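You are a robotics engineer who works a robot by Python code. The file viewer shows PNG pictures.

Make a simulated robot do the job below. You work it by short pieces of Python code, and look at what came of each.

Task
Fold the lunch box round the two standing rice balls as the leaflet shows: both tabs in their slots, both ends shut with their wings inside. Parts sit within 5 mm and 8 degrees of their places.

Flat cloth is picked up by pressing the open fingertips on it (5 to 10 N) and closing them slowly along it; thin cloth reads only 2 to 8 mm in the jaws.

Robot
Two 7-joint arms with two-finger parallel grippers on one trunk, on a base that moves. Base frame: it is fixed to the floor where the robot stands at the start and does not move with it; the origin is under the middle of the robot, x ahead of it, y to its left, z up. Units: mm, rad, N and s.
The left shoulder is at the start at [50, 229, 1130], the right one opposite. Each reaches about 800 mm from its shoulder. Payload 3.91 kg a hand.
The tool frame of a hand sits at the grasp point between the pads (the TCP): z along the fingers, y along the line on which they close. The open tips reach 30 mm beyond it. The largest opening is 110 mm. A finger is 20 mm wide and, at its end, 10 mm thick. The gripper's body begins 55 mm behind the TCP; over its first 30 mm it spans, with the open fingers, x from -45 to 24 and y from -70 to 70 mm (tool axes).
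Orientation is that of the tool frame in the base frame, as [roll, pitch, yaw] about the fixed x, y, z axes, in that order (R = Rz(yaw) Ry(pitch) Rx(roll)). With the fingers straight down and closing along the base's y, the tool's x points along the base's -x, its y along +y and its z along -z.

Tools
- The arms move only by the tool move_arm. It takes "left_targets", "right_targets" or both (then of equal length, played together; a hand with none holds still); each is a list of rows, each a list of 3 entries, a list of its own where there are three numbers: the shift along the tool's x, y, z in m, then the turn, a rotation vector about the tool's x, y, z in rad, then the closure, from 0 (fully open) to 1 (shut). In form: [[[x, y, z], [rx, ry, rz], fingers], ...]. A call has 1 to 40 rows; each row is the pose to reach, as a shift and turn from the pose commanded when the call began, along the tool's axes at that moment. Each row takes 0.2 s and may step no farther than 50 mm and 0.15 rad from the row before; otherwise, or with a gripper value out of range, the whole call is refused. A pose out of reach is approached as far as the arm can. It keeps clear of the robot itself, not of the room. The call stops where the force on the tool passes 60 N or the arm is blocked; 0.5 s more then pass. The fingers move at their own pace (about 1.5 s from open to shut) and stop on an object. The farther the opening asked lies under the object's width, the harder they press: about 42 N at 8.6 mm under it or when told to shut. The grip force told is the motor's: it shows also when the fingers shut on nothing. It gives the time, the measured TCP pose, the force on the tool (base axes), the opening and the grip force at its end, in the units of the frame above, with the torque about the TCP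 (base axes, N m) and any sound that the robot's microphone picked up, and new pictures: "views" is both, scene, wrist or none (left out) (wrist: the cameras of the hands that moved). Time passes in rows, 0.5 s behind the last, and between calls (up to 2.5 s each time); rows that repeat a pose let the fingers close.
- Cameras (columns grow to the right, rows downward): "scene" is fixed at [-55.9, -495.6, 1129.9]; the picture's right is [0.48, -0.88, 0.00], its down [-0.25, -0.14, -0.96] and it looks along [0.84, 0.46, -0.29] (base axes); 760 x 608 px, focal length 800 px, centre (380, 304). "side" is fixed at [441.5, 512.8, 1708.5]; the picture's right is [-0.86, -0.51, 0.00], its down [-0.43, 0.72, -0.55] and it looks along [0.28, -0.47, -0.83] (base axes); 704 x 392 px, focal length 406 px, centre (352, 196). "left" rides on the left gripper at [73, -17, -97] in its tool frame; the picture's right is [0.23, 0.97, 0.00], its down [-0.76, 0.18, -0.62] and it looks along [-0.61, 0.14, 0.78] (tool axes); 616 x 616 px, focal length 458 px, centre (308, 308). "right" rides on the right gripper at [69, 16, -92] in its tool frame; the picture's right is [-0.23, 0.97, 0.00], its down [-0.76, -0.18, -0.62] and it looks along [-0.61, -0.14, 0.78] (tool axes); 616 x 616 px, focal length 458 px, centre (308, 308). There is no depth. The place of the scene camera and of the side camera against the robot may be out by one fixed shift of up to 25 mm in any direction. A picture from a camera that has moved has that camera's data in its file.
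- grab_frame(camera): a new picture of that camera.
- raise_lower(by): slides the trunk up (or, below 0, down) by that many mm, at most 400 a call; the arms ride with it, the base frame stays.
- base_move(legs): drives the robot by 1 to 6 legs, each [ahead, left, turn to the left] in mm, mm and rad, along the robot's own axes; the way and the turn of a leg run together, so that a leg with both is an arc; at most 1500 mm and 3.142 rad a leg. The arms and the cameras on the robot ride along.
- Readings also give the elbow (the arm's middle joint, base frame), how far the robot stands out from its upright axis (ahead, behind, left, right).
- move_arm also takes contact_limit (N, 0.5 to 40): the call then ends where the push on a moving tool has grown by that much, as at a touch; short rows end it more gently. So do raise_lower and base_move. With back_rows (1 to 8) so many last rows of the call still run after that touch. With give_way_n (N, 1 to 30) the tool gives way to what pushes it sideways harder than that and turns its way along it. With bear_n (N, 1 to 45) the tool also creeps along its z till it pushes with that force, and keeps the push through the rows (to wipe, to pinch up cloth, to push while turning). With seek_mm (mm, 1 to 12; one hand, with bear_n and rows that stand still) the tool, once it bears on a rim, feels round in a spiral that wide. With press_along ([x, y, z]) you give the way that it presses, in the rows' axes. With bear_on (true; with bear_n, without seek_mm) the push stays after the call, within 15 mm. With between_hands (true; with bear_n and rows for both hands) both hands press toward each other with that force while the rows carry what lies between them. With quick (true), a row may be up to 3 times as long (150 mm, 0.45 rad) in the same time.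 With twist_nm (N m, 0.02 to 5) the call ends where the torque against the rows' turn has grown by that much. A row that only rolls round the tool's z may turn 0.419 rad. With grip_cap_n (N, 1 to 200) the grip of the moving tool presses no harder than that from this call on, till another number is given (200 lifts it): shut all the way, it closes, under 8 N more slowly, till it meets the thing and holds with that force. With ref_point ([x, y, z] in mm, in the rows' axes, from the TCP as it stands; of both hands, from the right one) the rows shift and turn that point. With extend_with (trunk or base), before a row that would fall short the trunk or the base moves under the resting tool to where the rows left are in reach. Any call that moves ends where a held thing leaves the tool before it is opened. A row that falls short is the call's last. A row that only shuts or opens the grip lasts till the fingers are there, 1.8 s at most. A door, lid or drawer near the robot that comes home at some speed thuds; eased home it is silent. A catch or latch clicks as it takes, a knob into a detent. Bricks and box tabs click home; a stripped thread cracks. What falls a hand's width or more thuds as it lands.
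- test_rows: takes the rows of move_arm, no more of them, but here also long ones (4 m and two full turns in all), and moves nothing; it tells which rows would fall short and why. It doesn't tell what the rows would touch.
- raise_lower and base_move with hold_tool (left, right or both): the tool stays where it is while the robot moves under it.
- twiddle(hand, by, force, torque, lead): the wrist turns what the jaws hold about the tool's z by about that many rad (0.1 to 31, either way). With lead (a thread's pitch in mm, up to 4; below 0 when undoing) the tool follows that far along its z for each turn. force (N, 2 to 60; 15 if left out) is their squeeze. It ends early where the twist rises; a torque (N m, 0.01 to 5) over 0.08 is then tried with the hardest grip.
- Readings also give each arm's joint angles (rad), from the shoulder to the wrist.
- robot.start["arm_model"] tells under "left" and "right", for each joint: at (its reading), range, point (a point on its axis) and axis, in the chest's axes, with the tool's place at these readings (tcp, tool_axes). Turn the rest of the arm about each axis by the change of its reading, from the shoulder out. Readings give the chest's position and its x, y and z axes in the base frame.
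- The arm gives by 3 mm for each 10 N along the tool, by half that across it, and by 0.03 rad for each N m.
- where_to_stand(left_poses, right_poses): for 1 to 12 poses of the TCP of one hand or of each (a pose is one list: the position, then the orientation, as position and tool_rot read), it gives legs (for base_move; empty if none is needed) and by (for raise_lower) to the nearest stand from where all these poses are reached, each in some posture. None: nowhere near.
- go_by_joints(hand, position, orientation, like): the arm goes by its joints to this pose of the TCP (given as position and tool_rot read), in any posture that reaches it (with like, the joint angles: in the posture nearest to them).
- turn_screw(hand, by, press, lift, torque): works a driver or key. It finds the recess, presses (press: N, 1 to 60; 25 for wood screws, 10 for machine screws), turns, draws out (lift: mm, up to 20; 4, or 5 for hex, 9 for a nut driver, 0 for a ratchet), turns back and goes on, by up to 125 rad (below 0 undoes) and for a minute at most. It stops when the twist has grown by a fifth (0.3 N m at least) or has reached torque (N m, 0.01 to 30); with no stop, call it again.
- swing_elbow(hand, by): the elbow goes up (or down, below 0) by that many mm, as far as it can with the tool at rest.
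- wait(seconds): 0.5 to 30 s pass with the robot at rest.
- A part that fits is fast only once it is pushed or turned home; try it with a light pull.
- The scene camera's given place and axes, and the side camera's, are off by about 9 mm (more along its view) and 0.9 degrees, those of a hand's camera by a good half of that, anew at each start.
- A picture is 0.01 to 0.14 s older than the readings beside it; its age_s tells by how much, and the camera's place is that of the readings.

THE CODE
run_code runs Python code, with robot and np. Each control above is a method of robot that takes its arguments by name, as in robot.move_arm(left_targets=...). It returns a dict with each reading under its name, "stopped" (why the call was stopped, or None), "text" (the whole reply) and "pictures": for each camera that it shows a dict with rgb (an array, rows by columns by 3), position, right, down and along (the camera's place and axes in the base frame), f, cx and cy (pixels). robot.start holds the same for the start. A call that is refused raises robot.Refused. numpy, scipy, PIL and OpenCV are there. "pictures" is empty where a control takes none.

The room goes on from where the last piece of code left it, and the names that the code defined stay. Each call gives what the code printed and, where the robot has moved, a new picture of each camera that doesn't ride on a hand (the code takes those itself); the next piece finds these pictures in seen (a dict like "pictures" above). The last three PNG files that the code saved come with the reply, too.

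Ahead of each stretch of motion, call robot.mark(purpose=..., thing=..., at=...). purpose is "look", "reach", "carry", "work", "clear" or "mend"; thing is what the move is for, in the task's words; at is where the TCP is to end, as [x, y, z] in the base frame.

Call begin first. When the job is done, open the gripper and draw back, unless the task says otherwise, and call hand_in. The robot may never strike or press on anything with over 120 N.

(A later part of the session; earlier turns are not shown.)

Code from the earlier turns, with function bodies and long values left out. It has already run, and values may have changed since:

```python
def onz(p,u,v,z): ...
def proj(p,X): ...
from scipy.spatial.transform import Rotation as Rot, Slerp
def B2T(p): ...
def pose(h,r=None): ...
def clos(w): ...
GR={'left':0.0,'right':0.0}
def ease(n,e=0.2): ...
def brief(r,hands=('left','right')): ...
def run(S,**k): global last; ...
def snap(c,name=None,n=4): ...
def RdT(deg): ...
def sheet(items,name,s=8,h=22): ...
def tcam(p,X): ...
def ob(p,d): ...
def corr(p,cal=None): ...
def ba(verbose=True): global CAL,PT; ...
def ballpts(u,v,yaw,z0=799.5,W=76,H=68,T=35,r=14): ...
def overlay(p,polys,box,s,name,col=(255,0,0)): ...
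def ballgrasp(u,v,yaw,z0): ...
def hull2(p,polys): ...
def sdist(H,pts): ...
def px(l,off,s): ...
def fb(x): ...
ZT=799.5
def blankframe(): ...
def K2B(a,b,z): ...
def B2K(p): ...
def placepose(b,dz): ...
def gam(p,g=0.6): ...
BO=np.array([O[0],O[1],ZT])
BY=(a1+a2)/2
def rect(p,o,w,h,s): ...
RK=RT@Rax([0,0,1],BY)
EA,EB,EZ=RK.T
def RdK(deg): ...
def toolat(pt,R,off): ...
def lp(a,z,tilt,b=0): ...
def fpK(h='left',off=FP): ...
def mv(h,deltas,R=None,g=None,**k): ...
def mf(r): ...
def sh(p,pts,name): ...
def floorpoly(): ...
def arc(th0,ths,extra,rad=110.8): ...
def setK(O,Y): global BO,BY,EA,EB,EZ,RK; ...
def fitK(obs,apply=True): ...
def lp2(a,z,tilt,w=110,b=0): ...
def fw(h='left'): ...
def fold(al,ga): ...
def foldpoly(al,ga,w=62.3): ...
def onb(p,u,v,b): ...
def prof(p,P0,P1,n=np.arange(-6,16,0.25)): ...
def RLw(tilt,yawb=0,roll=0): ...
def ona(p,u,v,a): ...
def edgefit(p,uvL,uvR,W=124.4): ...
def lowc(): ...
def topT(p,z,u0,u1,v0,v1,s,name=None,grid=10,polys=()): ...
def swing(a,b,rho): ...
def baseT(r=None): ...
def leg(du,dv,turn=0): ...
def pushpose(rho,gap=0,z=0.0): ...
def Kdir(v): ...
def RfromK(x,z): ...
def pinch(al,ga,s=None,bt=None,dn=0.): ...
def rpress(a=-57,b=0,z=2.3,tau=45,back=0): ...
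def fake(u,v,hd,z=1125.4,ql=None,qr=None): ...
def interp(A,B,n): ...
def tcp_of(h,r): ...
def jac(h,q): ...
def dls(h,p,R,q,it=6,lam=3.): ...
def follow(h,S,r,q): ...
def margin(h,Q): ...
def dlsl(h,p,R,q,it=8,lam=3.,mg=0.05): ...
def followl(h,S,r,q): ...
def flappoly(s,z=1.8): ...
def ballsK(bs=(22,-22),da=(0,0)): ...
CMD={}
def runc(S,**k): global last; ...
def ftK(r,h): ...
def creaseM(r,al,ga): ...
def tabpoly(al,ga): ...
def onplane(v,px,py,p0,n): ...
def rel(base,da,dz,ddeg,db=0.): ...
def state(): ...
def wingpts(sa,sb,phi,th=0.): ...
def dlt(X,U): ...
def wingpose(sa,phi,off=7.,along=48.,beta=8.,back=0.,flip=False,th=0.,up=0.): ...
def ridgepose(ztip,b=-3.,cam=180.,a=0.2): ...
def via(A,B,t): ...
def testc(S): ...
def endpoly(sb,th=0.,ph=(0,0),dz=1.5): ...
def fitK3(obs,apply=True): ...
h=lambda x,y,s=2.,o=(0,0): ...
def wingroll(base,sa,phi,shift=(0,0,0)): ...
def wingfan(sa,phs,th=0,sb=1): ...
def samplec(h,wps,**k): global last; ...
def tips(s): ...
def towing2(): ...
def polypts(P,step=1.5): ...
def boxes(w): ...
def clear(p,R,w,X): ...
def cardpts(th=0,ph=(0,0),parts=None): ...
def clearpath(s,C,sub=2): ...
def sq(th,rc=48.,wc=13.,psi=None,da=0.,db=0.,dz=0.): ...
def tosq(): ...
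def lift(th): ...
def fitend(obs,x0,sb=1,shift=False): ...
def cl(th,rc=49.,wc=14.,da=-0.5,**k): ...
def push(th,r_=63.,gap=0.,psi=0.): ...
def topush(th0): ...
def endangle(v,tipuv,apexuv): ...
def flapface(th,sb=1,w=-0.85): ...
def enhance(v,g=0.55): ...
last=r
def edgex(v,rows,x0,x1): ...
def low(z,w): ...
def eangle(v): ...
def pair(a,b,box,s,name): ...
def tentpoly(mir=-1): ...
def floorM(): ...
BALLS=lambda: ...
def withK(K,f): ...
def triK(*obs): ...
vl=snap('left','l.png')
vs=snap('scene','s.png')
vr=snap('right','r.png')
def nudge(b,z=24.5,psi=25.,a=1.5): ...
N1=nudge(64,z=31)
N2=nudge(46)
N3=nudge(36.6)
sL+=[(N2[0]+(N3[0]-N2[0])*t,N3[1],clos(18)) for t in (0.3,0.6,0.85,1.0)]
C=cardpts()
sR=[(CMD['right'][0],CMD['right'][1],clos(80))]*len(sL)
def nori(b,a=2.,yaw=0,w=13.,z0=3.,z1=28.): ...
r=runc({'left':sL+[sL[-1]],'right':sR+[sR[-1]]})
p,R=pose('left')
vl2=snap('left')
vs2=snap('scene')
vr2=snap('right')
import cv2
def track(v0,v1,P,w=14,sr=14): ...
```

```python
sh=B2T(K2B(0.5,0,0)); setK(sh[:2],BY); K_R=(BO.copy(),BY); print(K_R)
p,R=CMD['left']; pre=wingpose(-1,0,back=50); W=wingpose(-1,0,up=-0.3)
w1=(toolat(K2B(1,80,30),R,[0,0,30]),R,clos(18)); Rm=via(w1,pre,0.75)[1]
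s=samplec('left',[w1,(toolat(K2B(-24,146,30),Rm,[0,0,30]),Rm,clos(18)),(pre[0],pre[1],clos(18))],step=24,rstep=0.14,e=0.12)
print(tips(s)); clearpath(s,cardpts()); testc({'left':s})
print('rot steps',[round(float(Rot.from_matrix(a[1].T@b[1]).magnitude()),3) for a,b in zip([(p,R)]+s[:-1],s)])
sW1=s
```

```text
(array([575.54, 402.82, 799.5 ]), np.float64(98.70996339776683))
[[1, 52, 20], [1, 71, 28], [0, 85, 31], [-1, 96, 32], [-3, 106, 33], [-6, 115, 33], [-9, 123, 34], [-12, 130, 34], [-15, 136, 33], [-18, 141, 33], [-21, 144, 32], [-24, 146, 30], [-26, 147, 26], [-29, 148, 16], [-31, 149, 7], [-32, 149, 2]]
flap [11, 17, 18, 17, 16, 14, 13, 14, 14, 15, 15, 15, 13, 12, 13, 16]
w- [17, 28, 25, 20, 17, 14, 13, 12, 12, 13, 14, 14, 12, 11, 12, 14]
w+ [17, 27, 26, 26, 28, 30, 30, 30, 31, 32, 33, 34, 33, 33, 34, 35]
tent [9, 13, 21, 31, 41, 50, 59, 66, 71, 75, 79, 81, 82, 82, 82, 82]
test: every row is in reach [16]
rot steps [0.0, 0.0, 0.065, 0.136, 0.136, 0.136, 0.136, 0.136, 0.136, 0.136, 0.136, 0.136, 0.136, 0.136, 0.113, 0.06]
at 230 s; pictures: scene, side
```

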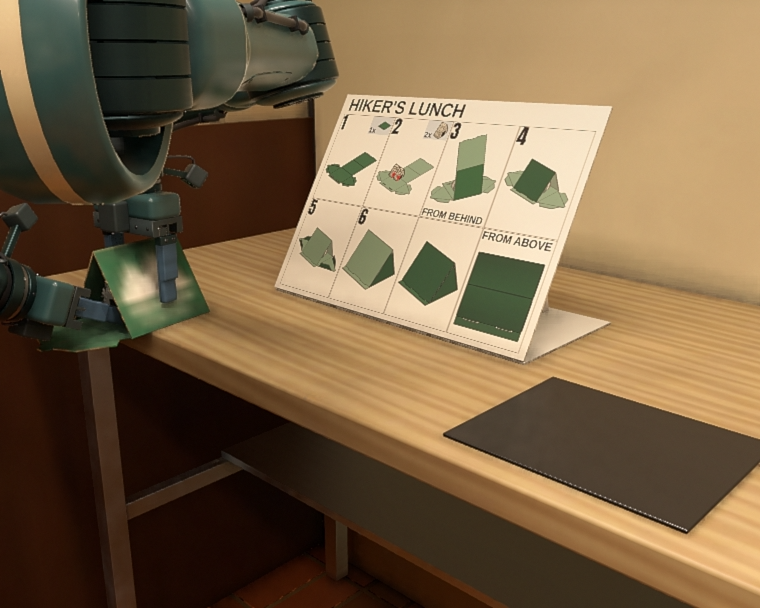

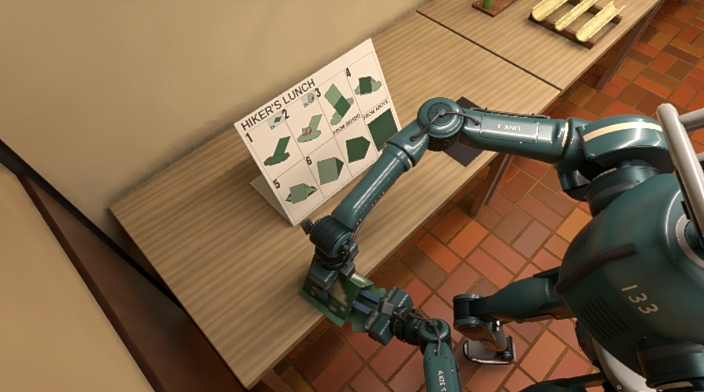

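```python
robot.mark(purpose='reach',thing='wing of the second end',at=pre[0].round().tolist())
r=runc({'left':sW1},grip_cap_n=200)
vl3=snap('left'); vs3=snap('scene')
overlay(enhance(vl3,0.6),tentpoly()+endpoly(1)+[nori(36)],(0,0,616,616),1.6,'o1.png')
overlay(enhance(vs3,0.6),tentpoly()+endpoly(1)+[nori(36)],(0,230,220,380),4.5,'o3.png')
```

```text
t 234.0 stopped None | sound: []
left T [405.98 355.68 800.3 ] rpy [-1.571, 0.003, -2.052] F_T [-0.07 -0.12  0.9 ] tq [0.02, 0.06, 0.0] w 18.5 g 0.1 elbowT [ 57. 563. 993.] q [1.093, 0.6, -2.178, 1.812, -1.449, -0.871, -2.225]
left meas-cmd K [-0.2 -1.9 -0.7] rot deg [-0.1 -0.2  0.1]
at 234 s; pictures: scene, side, o1.png, o3.png
```

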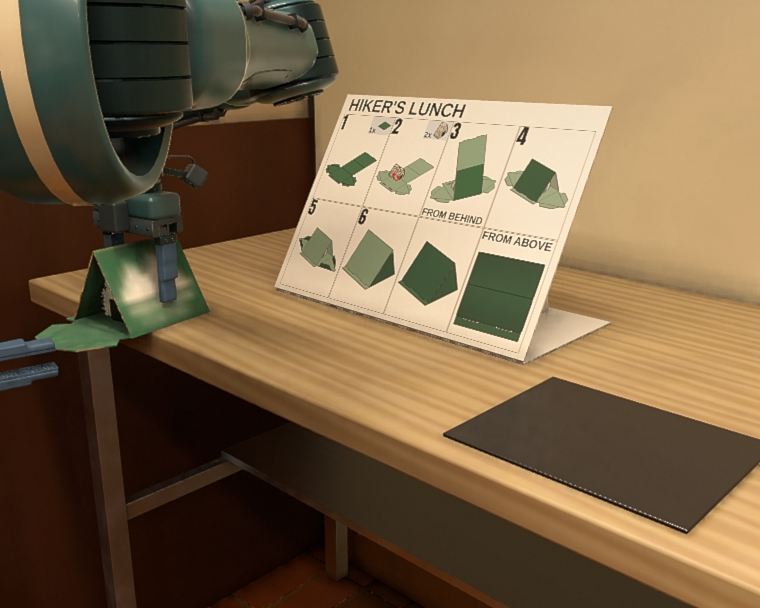

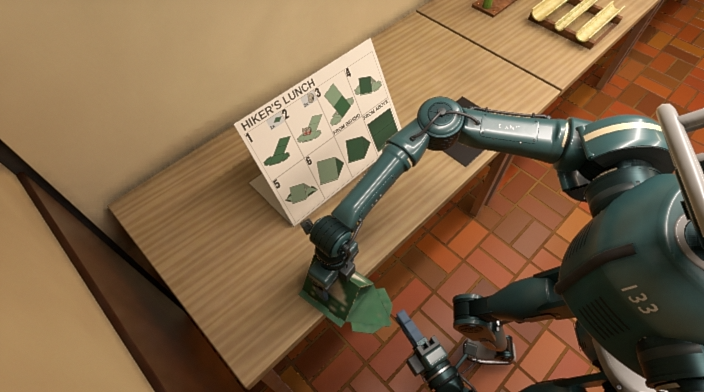

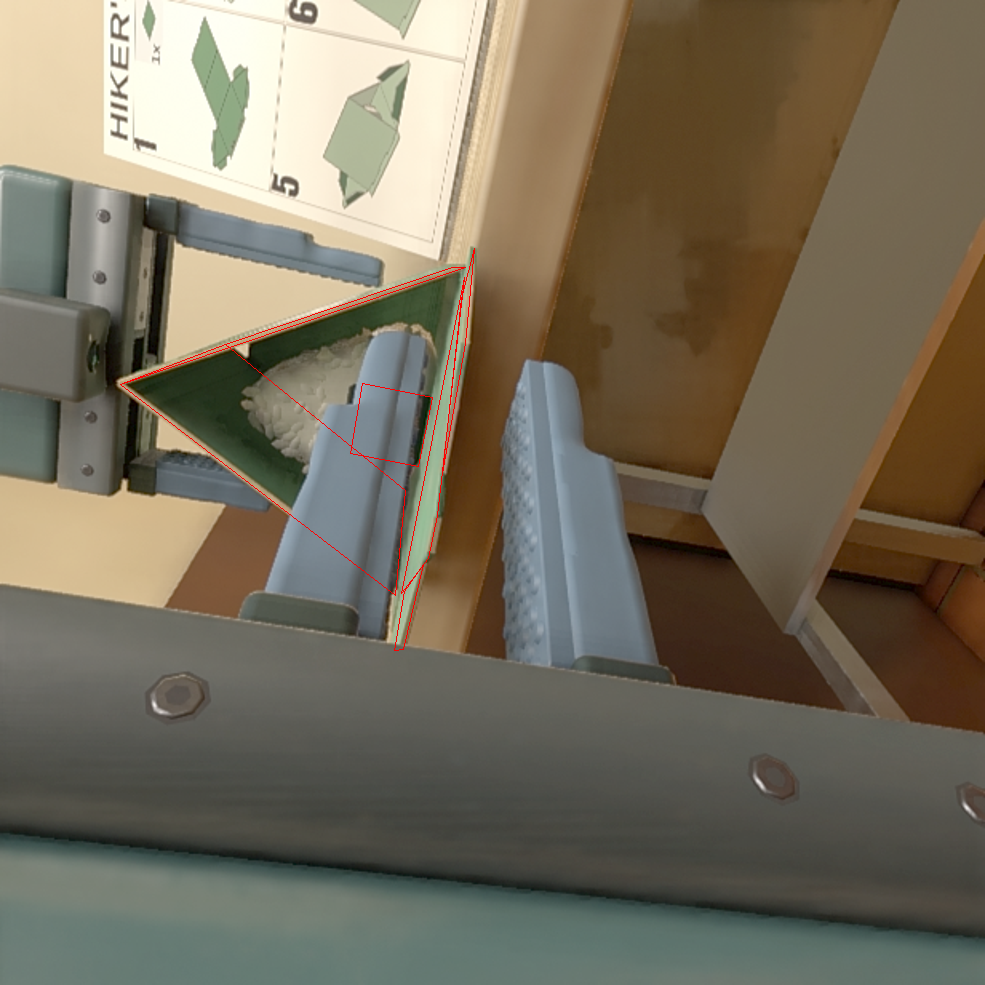

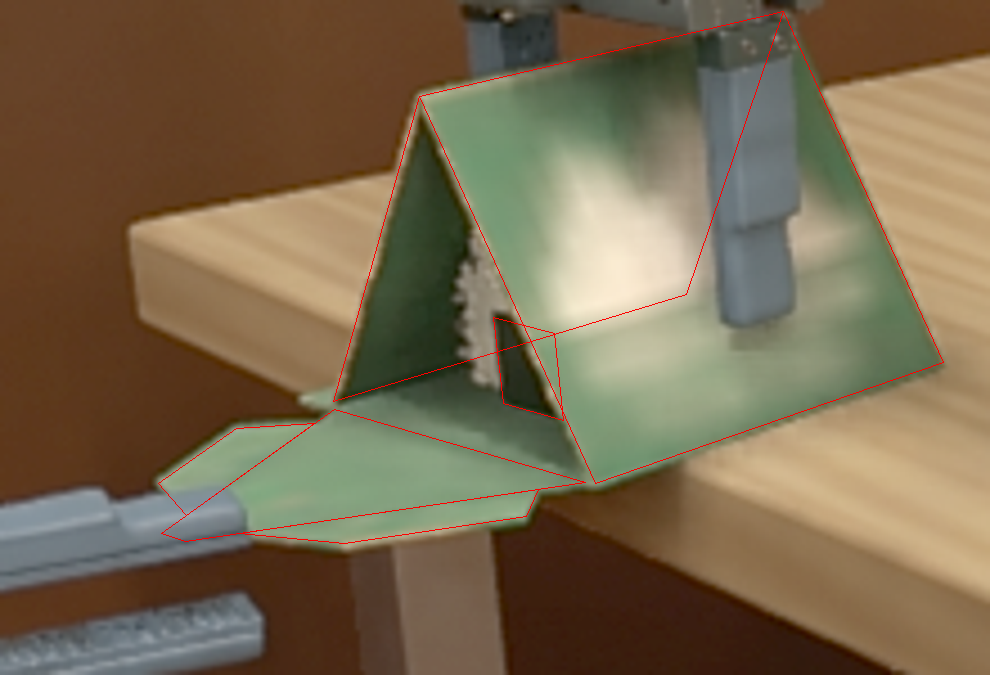

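```python
CMD['left']=(CMD['left'][0]+Kdir([-0.1,-1.5,0]),CMD['left'][1])
W=wingpose(-1,0,up=-0.3); p0=CMD['left'][0]
s=[(p0+(W[0]-p0)*t,W[1],clos(w)) for t,w in((0.2,17),(0.55,14),(0.86,11),(1,8))]+[(W[0],W[1],1.0)]
robot.mark(purpose='reach',thing='wing of the second end',at=W[0].round().tolist())
r=runc({'left':s})
F=np.array(r['left_ft_force'])@RK; print('F',F.round(1))
if r['stopped'] is None and np.linalg.norm(F)<5 and r['left_width']<3:
    base=CMD['left']; s=[]
    for t in ease(16,0.15):
        p,R=wingroll(base,-1,105*t); s.append((p+EZ*1.0*t,R,1.0))
    print(max(float(Rot.from_matrix(a[1].T@b[1]).magnitude()) for a,b in zip([base]+s[:-1],s)))
    robot.mark(purpose='work',thing='fold the wing up',at=s[-1][0].round().tolist())
    r=runc({'left':s},contact_limit=None) if False else runc({'left':s})
vl4=snap('left'); vs4=snap('scene')
overlay(enhance(vl4,0.6),tentpoly()+endpoly(1,0,(105,0))+[nori(36)],(0,0,616,616),1.6,'o1.png')
overlay(enhance(vs4,0.6),tentpoly()+endpoly(1,0,(105,0)),(0,230,220,380),4.5,'o3.png')
```

```text
t 235.9 stopped None | sound: []
left T [452.38 343.2  801.8 ] rpy [-1.57, 0.002, -2.052] F_T [ 0.34 -0.12  0.9 ] tq [-0.01, -0.05, -0.01] w 1.0 g 41.9 elbowT [ 92. 548. 984.] q [1.082, 0.48, -2.11, 1.703, -1.377, -0.822, -2.231]
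left meas-cmd K [-0.9  0.5  1.1] rot deg [-0.1 -0.1  0.1]
F [-0.2 -0.3  0.9]
0.12860320804168796
t 239.6 stopped None | sound: []
left T [462.43 369.45 824.  ] rpy [2.023, -1.274, 0.479] F_T [1.7 2.2 3.3] tq [-0.1, -0.24, -0.02] w 1.0 g 42.5 elbowT [  65.  568. 1009.] q [1.143, 0.597, -1.963, 1.71, -1.672, -0.436, -0.08]
left meas-cmd K [ 0.8 -0.3  1.6] rot deg [-0.2  0.4  0.2]
at 240 s; pictures: scene, side, o1.png, o3.png
```

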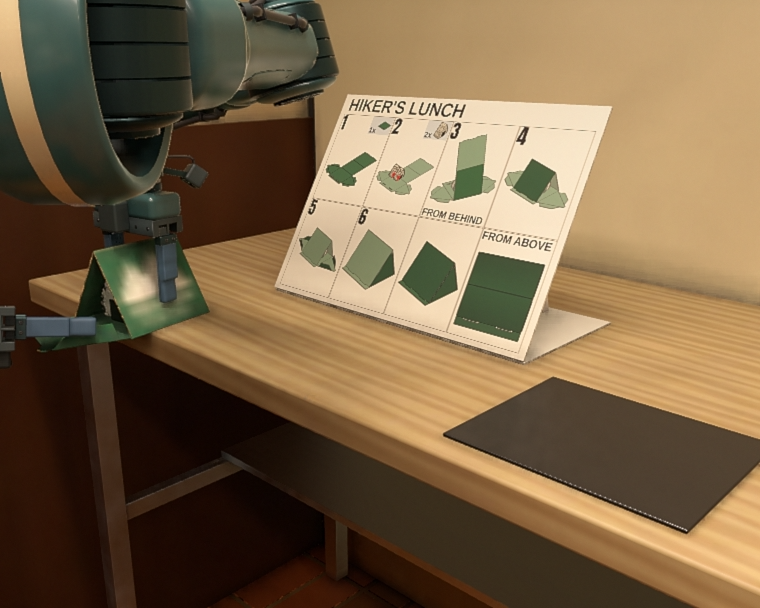

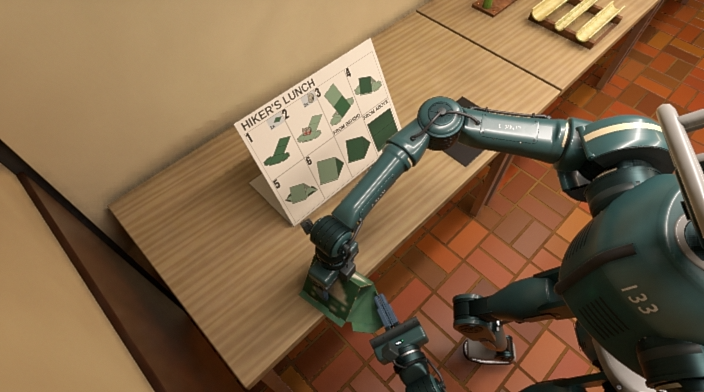

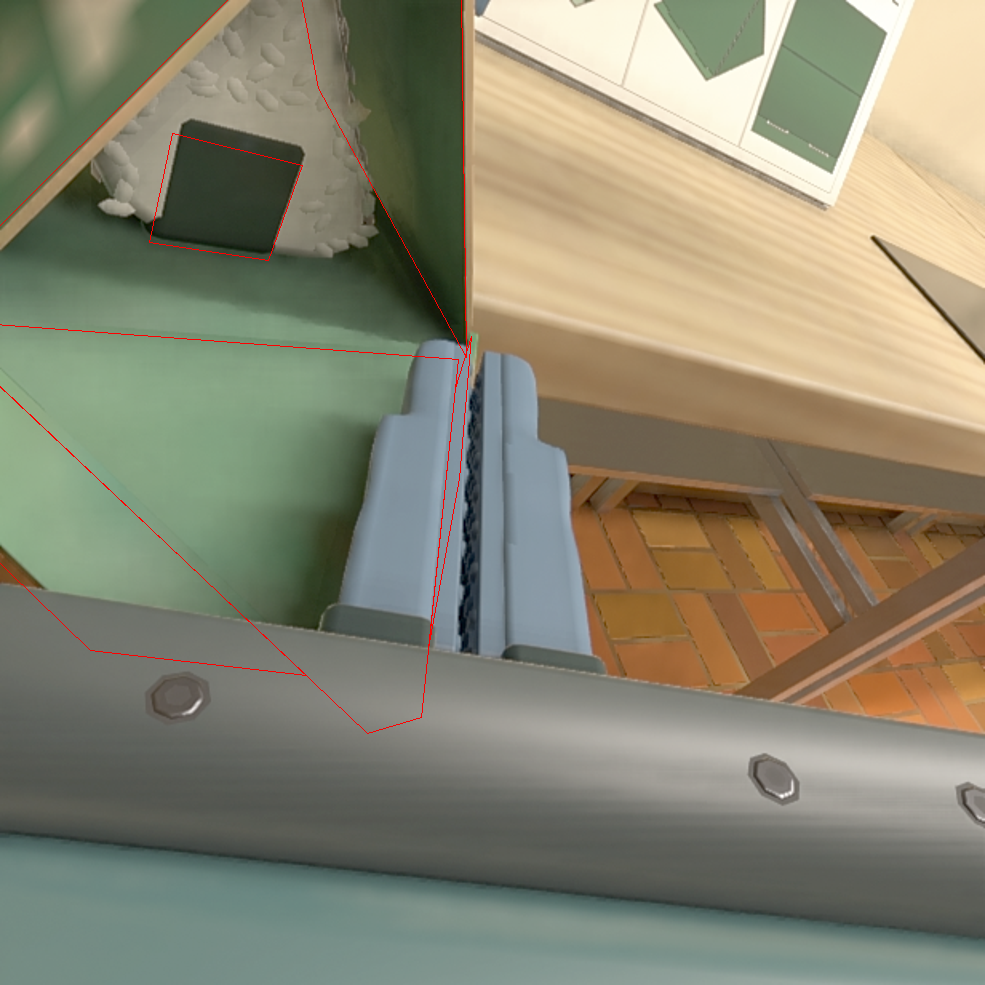

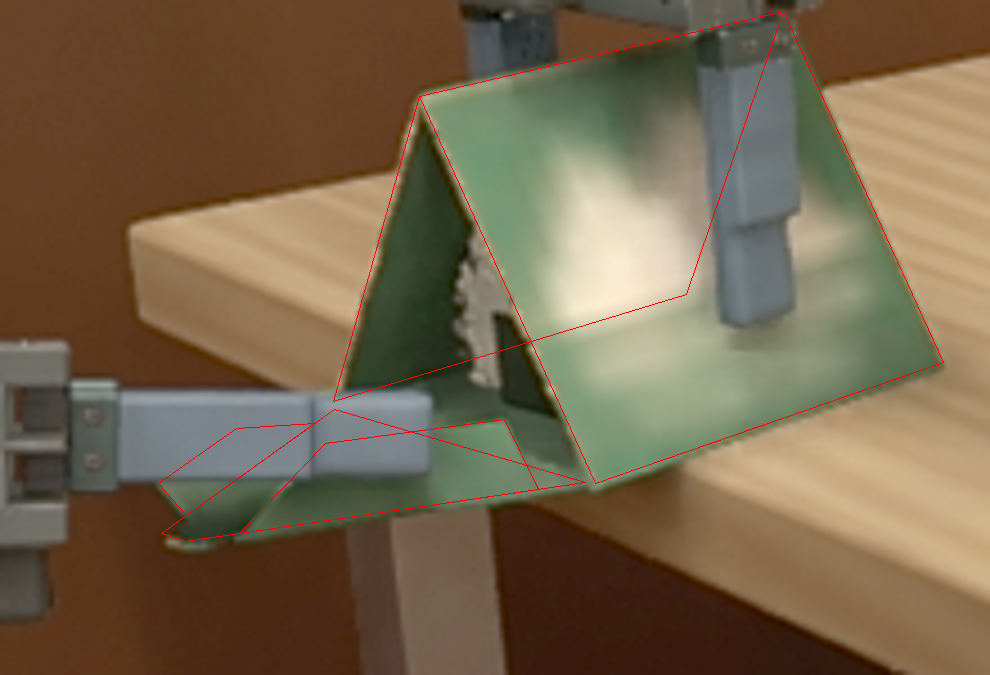

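```python
p,R=CMD['left']; GR['left']=clos(17)
s=[(p,R,clos(17))]+towing2(); GR['left']=1.0
print(tips(s)); clearpath(s,cardpts(0,(60,0))); testc({'left':s})
print('rot steps',[round(float(Rot.from_matrix(a[1].T@b[1]).magnitude()),3) for a,b in zip([(p,R)]+s[:-1],s)], [round(110*(1-g)) for _,_,g in s])
sW2=s
```

```text
[[-32, 92, 19], [-24, 105, 23], [-11, 126, 29], [-6, 135, 31], [-2, 142, 31], [3, 148, 31], [6, 153, 30], [10, 157, 28], [13, 159, 26], [16, 160, 24], [19, 160, 21], [22, 159, 18], [26, 157, 14], [29, 154, 9], [31, 150, 4], [33, 147, 2], [37, 136, 1], [43, 120, 1], [48, 108, 1], [51, 102, 1], [51, 102, 1]]
flap [2, 6, 13, 13, 11, 11, 12, 13, 14, 15, 15, 14, 14, 14, 15, 15, 14, 11, 9, 7, 6]
w- [-6, -2, 11, 18, 21, 24, 28, 30, 32, 33, 34, 34, 34, 34, 35, 35, 35, 34, 34, 29, 29]
w+ [7, 10, 15, 13, 12, 12, 15, 18, 20, 21, 21, 20, 18, 16, 13, 13, 8, 6, 4, 3, -1]
tent [22, 35, 57, 64, 72, 79, 85, 90, 93, 94, 94, 93, 91, 88, 83, 80, 69, 54, 41, 36, 35]
test: every row is in reach [21]
rot steps [0.0, 0.0, 0.0, 0.114, 0.131, 0.131, 0.131, 0.131, 0.131, 0.131, 0.131, 0.131, 0.131, 0.131, 0.131, 0.066, 0.0, 0.0, 0.0, 0.0, 0.0] [17, 17, 17, 17, 17, 17, 18, 18, 18, 18, 18, 18, 18, 18, 18, 18, 17, 14, 11, 8, 0]
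at 240 s; pictures: scene, side
```

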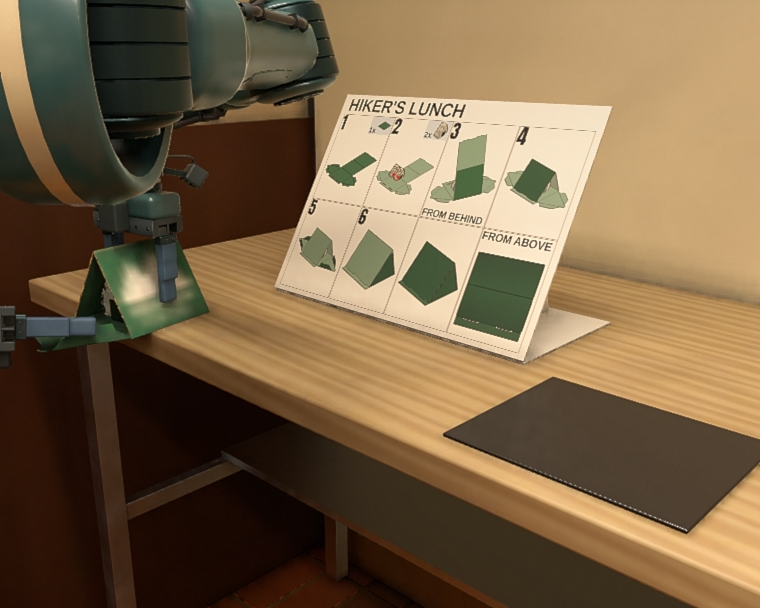

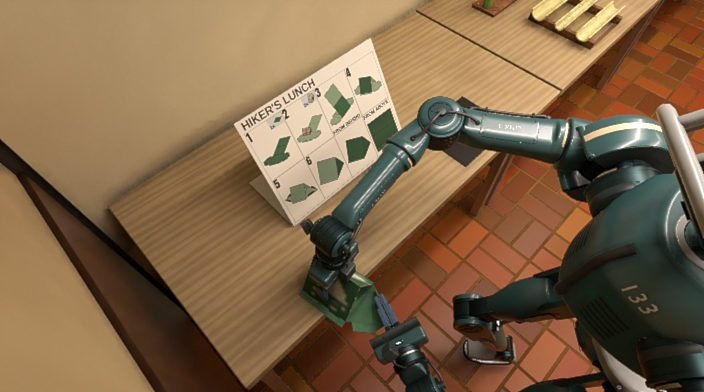

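```python
robot.mark(purpose='reach',thing='other wing of the second end',at=sW2[-1][0].round().tolist())
r=runc({'left':sW2})
F=np.array(r['left_ft_force'])@RK; print('F',F.round(1))
vl5=snap('left',n=2); vs5=snap('scene',n=2)
if r['stopped'] is None and np.linalg.norm(F)<5 and r['left_width']<3:
    base=CMD['left']; s=[]
    for t in ease(16,0.15):
        p,R=wingroll(base,1,105*t); s.append((p+EZ*1.6*t,R,1.0))
    testc({'left':s})
    robot.mark(purpose='work',thing='fold the wing up',at=s[-1][0].round().tolist())
    r=runc({'left':s})
vl6=snap('left'); vs6=snap('scene')
overlay(enhance(vl6,0.6),tentpoly()+endpoly(1,0,(55,105))+[nori(36)],(0,0,616,616),1.6,'o1.png')
overlay(enhance(vs6,0.6),tentpoly()+endpoly(1,0,(55,105)),(0,230,220,380),4.5,'o3.png')
```

```text
t 245.2 stopped None | sound: []
left T [439.18 421.8  800.  ] rpy [1.569, -0.002, 1.854] F_T [-0.41 -0.    2.7 ] tq [0.01, -0.09, -0.01] w 1.0 g 41.9 elbowT [ 41. 486. 890.] q [0.613, 0.456, -1.574, 1.717, -1.044, -1.192, 0.272]
left meas-cmd K [ 0.   1.7 -0.7] rot deg [-0.1 -0.1  0.1]
F [0.1 0.4 2.7]
test: every row is in reach [16]
t 248.7 stopped None | sound: []
left T [457.4  400.48 822.9 ] rpy [-2.039, -1.277, -0.665] F_T [ 2.31 -0.95  3.5 ] tq [0.05, -0.25, -0.17] w 1.0 g 42.2 elbowT [134. 499. 939.] q [0.934, 0.269, -1.862, 1.761, -0.574, -1.607, -1.557]
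left meas-cmd K [-1.1 -0.  -0.1] rot deg [-0.2 -0.1 -0.1]
at 249 s; pictures: scene, side, o1.png, o3.png
```

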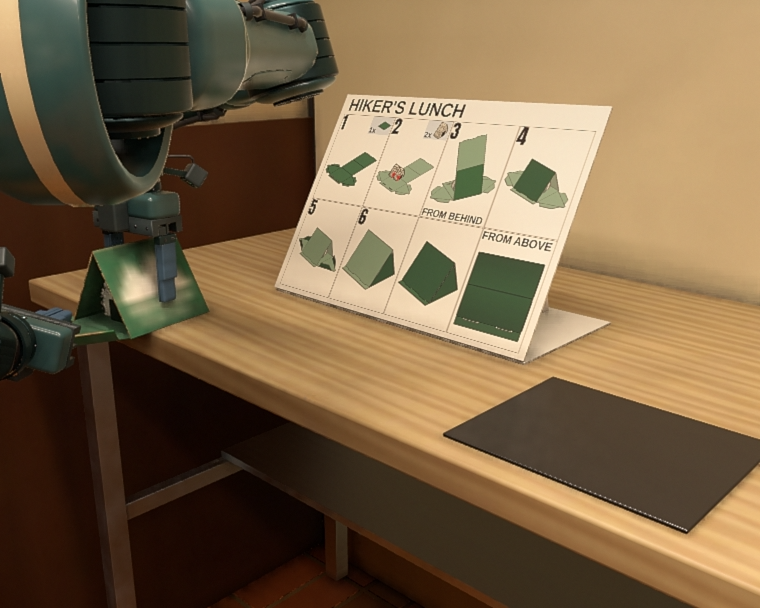

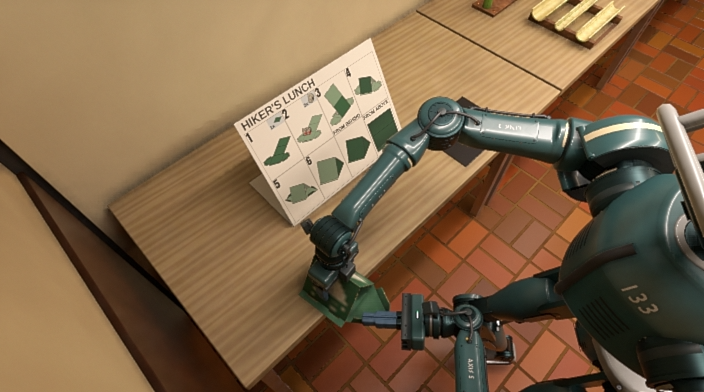

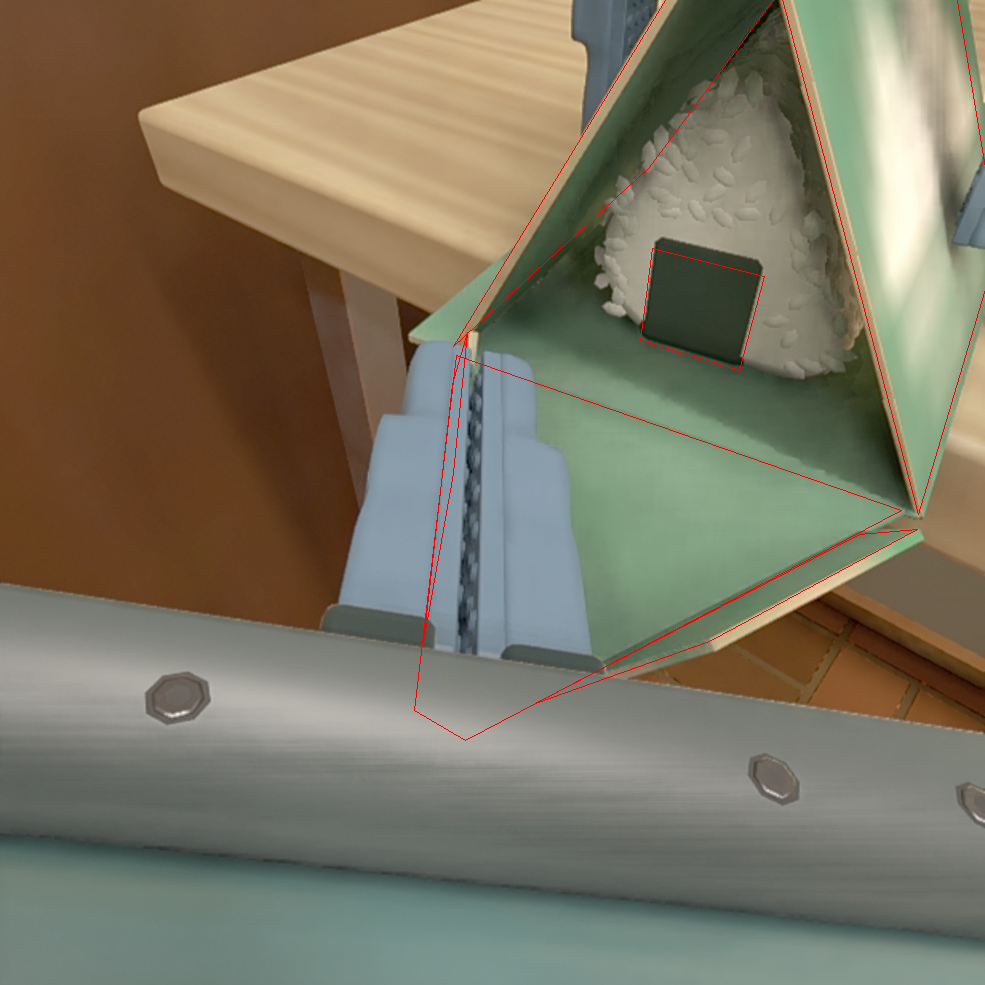

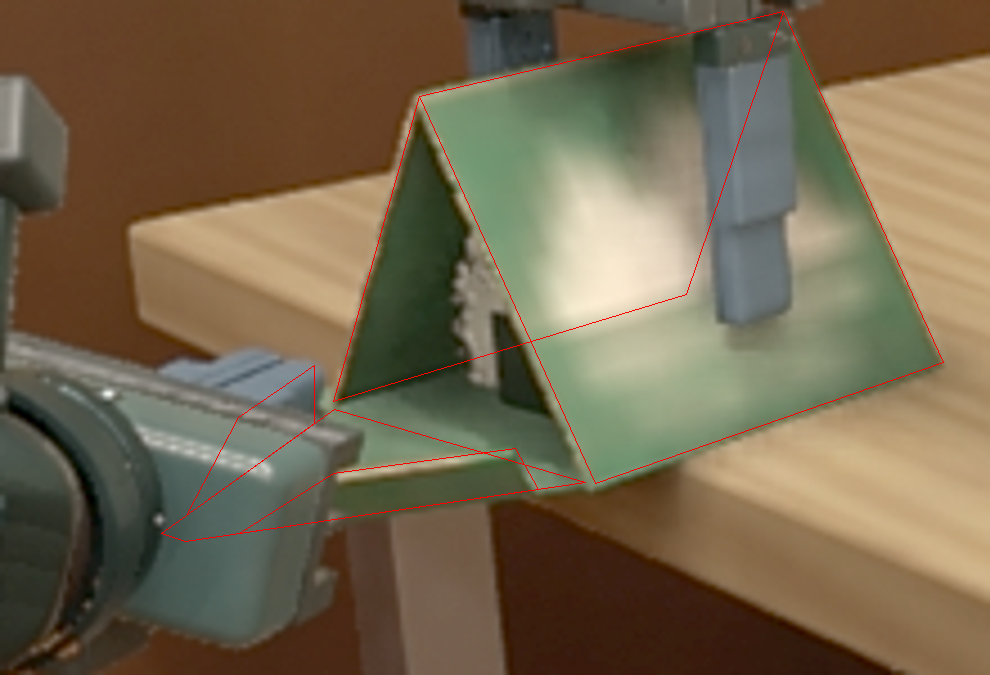

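```python
brief(last,['right']); p,R=pose('right'); print('right meas-cmd',((p-CMD['right'][0])@RK).round(1), B2K(p))
def toclamp(th=0.,wopen=84):
    p,R=CMD['left']; T=cl(th); t=np.radians(th)
    w1=(p-R[:,2]*20+EZ*18,R,clos(34)); Rm=via(w1,T,0.5)[1]; Rn=via(w1,T,0.85)[1]
    w2=(toolat(K2B(4,122,47),Rm,[0,0,30]),Rm,clos(wopen))
    w3=(toolat(K2B(0,122,36),Rn,[0,0,30]),Rn,clos(wopen))
    g0=GR['left']; GR['left']=clos(15)
    s=[(p,R,clos(15))]+samplec('left',[w1,w2,w3,(T[0],T[1],clos(wopen))],step=13,rstep=0.12,e=0.15); GR['left']=g0
    return [(p_,R_,clos(min(wopen,15+12*i))) for i,(p_,R_,g) in enumerate(s)]
s=toclamp()
print(tips(s)); clearpath(s,cardpts(0,(56,56))); testc({'left':s})
s2=s+[(cl(t)[0],cl(t)[1],clos(40)) for t in np.linspace(5,65,13)]
testc({'left':s2})
print(robot.start['arm_model']['left'].keys() if isinstance(robot.start['arm_model']['left'],dict) else '')
print([j['range'] for j in robot.start['arm_model']['left']['joints']] if 'joints' in robot.start['arm_model']['left'] else robot.start['arm_model']['left'])
```

```text
t 248.7 stopped None | sound: []
right T [580.27 403.03 858.2 ] rpy [-3.14, 0.009, -0.103] F_T [-1.76  1.61  2.4 ] tq [0.0, 0.06, -0.11] w 80.9 g 6.3 elbowT [ 582.  113. 1124.] q [1.578, 0.279, -1.854, 1.178, -1.443, 1.316, 1.482]
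right meas-cmd [-0.   1.3  0.2] [-0.51 -4.71 58.7 ]
[[32, 92, 20], [30, 96, 25], [26, 102, 34], [22, 108, 40], [18, 111, 42], [14, 114, 44], [11, 117, 45], [8, 120, 46], [5, 121, 47], [3, 122, 47], [2, 122, 46], [1, 122, 43], [0, 122, 39], [0, 122, 33], [0, 121, 26], [-1, 120, 21]]
flap [3, 7, 14, 19, 21, 23, 25, 28, 30, 31, 30, 28, 26, 23, 19, 17]
w- [2, 1, 3, 7, 5, 6, 8, 9, 11, 12, 11, 10, 8, 6, 3, 4]
w+ [-5, 0, 12, 22, 26, 29, 31, 30, 28, 26, 22, 17, 12, 8, 4, 3]
tent [23, 24, 30, 33, 29, 30, 33, 36, 39, 41, 44, 45, 47, 48, 49, 49]
test: every row is in reach [16]
test: every row is in reach [29]
dict_keys(['at', 'range', 'point', 'axis', 'slides', 'tcp', 'tool_axes'])
{'at': [1.89752, 0.66933, -1.58476, 1.93313, -1.26432, 1.65544, -1.86506], 'range': [[-1.15192, 2.96706], [-0.40143, 2.56563], [-2.56563, 2.56563], [0.03491, 2.51327], [-2.86234, 2.86234], [-2.00713, 2.00713], [-3.00197, 3.00197]], 'point': [[50.0, 164.6, 0.0], [50.0, 229.0, 0.0], [119.1, 286.7, 23.4], [292.1, 405.7, 81.7], [338.1, 320.2, 95.9], [397.3, 125.8, 113.1], [397.3, 125.8, 58.1]], 'axis': [[0.0, -1.0, 0.0], [-0.3209, 0.0, 0.9471], [-0.7427, -0.6205, -0.2516], [0.3127, 0.0109, -0.9498], [-0.2904, 0.9531, -0.0846], [0.9566, 0.2915, 0.0006], [-0.0006, -0.0001, 1.0]], 'slides': [False, False, False, False, False, False, False], 'tcp': [397.4, 125.8, -76.9], 'tool_axes': [[-1.0, -0.0016, -0.0006], [-0.0016, 1.0, 0.0001], [0.0006, 0.0001, -1.0]]}
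at 249 s; pictures: scene, side
```

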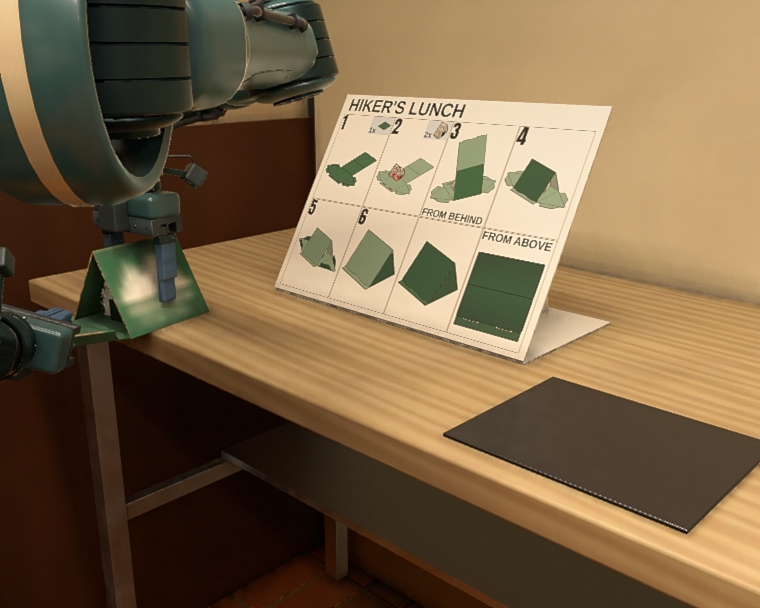

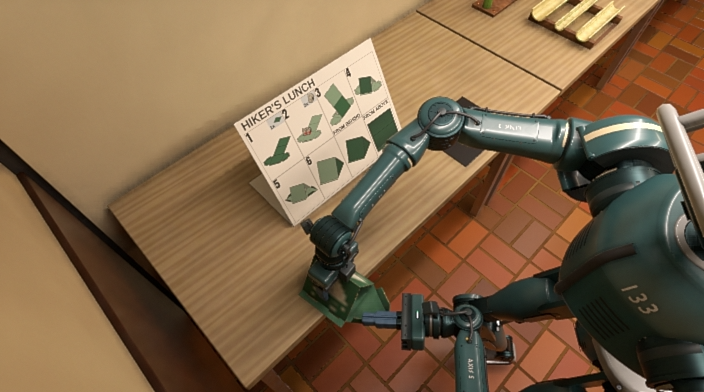

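```python
ws=[12,17,29,43,57,70,80]+[86]*20
s=[(p,R,clos(w)) for (p,R,g),w in zip(toclamp(),ws)]
clearpath(s,cardpts(0,(56,56)))
print([ (k,last[k]) for k in last if 'chest' in k])
robot.mark(purpose='reach',thing='second end with its wings',at=s[-1][0].round().tolist())
r=runc({'left':s},grip_cap_n=12)
brief(r,['right']); print([ (k,last[k]) for k in last if 'chest' in k])
vl7=snap('left'); vs7=snap('scene')
overlay(enhance(vl7,0.6),tentpoly()+endpoly(1,0,(55,55))+[nori(36)],(0,0,616,616),1.6,'o1.png')
overlay(enhance(vs7,0.6),tentpoly()+endpoly(1,0,(55,55)),(0,230,220,400),4.5,'o3.png')
```

```text
flap [3, 8, 15, 20, 22, 23, 26, 28, 30, 32, 31, 29, 26, 23, 20, 18]
w- [3, 5, 7, 9, 6, 6, 8, 10, 11, 12, 12, 10, 8, 6, 4, 4]
w+ [-4, 0, 9, 19, 24, 27, 30, 30, 28, 26, 23, 18, 13, 9, 4, 4]
tent [23, 27, 33, 36, 31, 31, 34, 35, 39, 41, 44, 45, 47, 48, 49, 49]
[('chest position', [138.7, 50.7, 1124.8]), ('chest axes', [[0.8773, 0.48, 0.0005], [-0.48, 0.8773, 0.0001], [-0.0004, -0.0003, 1.0]])]
t 253.1 stopped None | sound: []
left T [438.68 381.39 796.1 ] rpy [0.003, -0.633, 3.038] F_T [-0.64  0.87  0.7 ] tq [0.04, -0.04, -0.01] w 85.7 g 0.1 elbowT [147. 405. 879.] q [0.679, 0.019, -1.983, 0.684, -1.742, -1.862, -0.312]
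left meas-cmd K [ 0.   0.8 -0.5] rot deg [ 0.3  0.1 -0. ]
t 253.1 stopped None | sound: []
right T [580.71 402.93 858.2 ] rpy [-3.14, 0.009, -0.099] F_T [-0.8  -0.52  3.  ] tq [0.08, 0.02, 0.05] w 80.7 g 5.6 elbowT [ 582.  112. 1123.] q [1.58, 0.281, -1.854, 1.18, -1.445, 1.314, 1.48]
[('chest position', [138.8, 50.9, 1124.8]), ('chest axes', [[0.8773, 0.48, 0.0003], [-0.48, 0.8773, -0.0001], [-0.0003, -0.0001, 1.0]])]
at 253 s; pictures: scene, side, o1.png, o3.png
```

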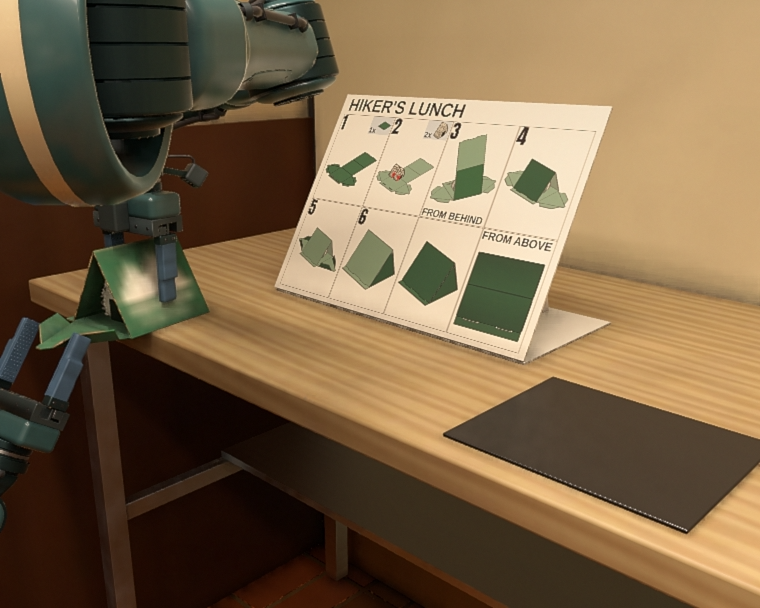

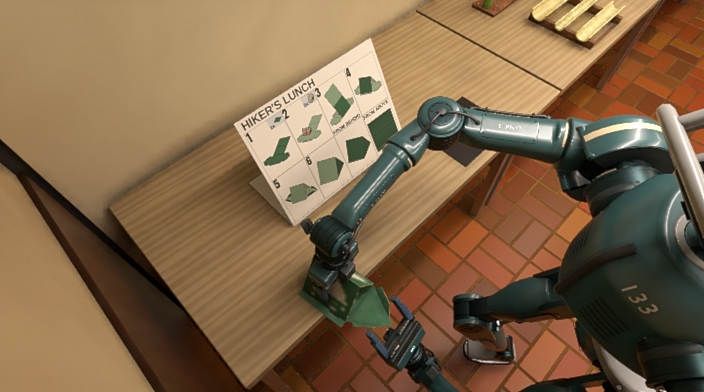

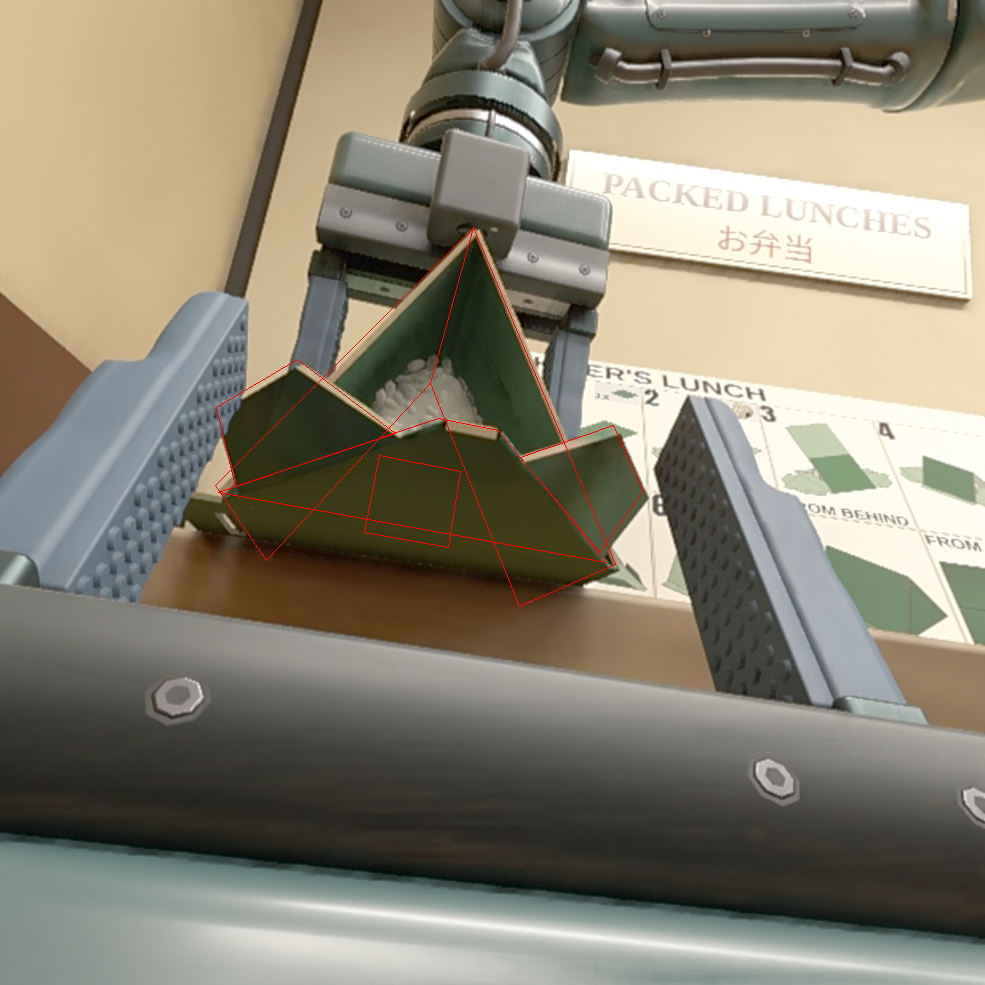

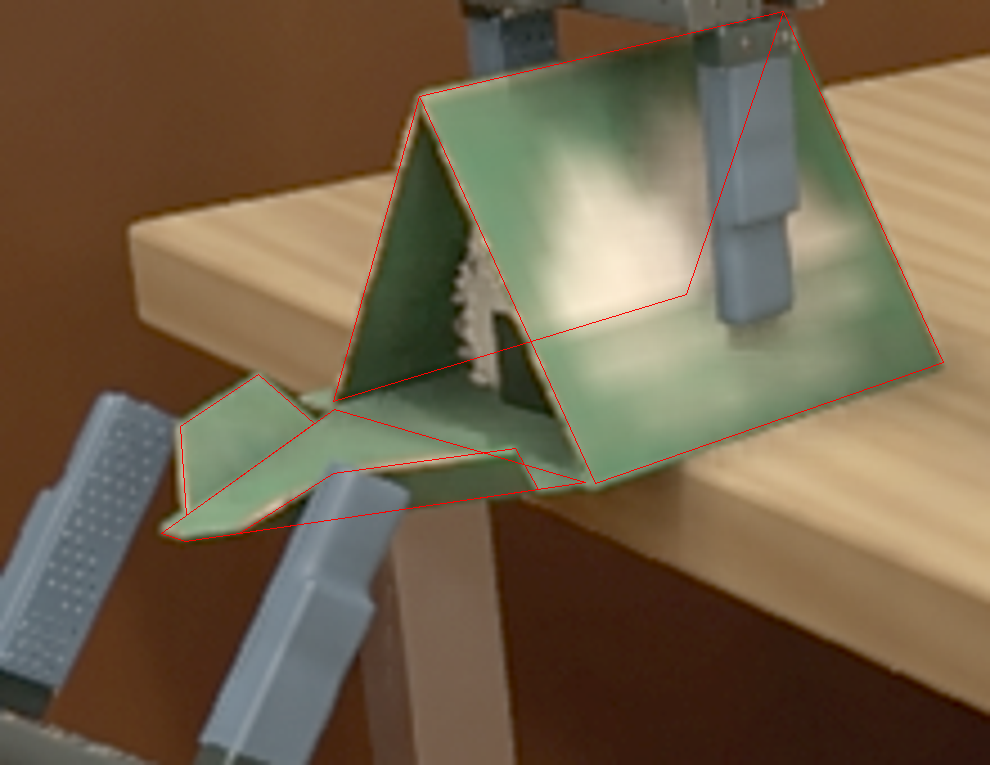

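```python
CMD['left']=(CMD['left'][0]+Kdir([0,1.2,0]),CMD['left'][1])   # my record, brought in line with the readings
T=cl(0); pr,Rr=CMD['right']; pr2=pr-EZ*1.2
robot.mark(purpose='work',thing='press both wings in',at=T[0].round().tolist())
r=runc({'left':[(T[0],T[1],clos(72)),(T[0],T[1],clos(37.5)),(T[0],T[1],clos(37.5))],'right':[(pr2,Rr,clos(76))]*3})
print(mf(r))
vl8=snap('left'); vs8=snap('scene')
overlay(enhance(vl8,0.6),tentpoly()+endpoly(1,0,(110,110)),(100,100,450,420),2.8,'o1.png')
overlay(enhance(vs8,0.6),tentpoly()+endpoly(1,0,(110,110)),(0,230,220,400),4.5,'o3.png')
```

```text
t 256.8 stopped None | sound: []
left T [439.07 381.49 796.6 ] rpy [0.001, -0.628, 3.039] F_T [-0.95  0.89  0.1 ] tq [-0.03, -0.01, 0.08] w 42.3 g 9.3 elbowT [150. 405. 879.] q [0.677, 0.009, -1.979, 0.663, -1.742, -1.866, -0.304]
right T [580.06 402.25 857.9 ] rpy [-3.14, 0.007, -0.097] F_T [ 0.15 -0.17  4.2 ] tq [0.04, 0.0, 0.15] w 80.7 g 5.9 elbowT [ 582.  112. 1123.] q [1.58, 0.281, -1.854, 1.18, -1.445, 1.314, 1.478]
left meas-cmd K [ 0.1  0.4 -0. ] rot deg [-0.   0.  -0.1]
right meas-cmd K [-0.7  1.6  1.1] rot deg [ 0.4 -0.1  0.2]
{'left': array([ 1.61,  1.29, -0.32]), 'right': array([-0.38,  0.18,  4.53])}
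at 257 s; pictures: scene, side, o1.png, o3.png
```

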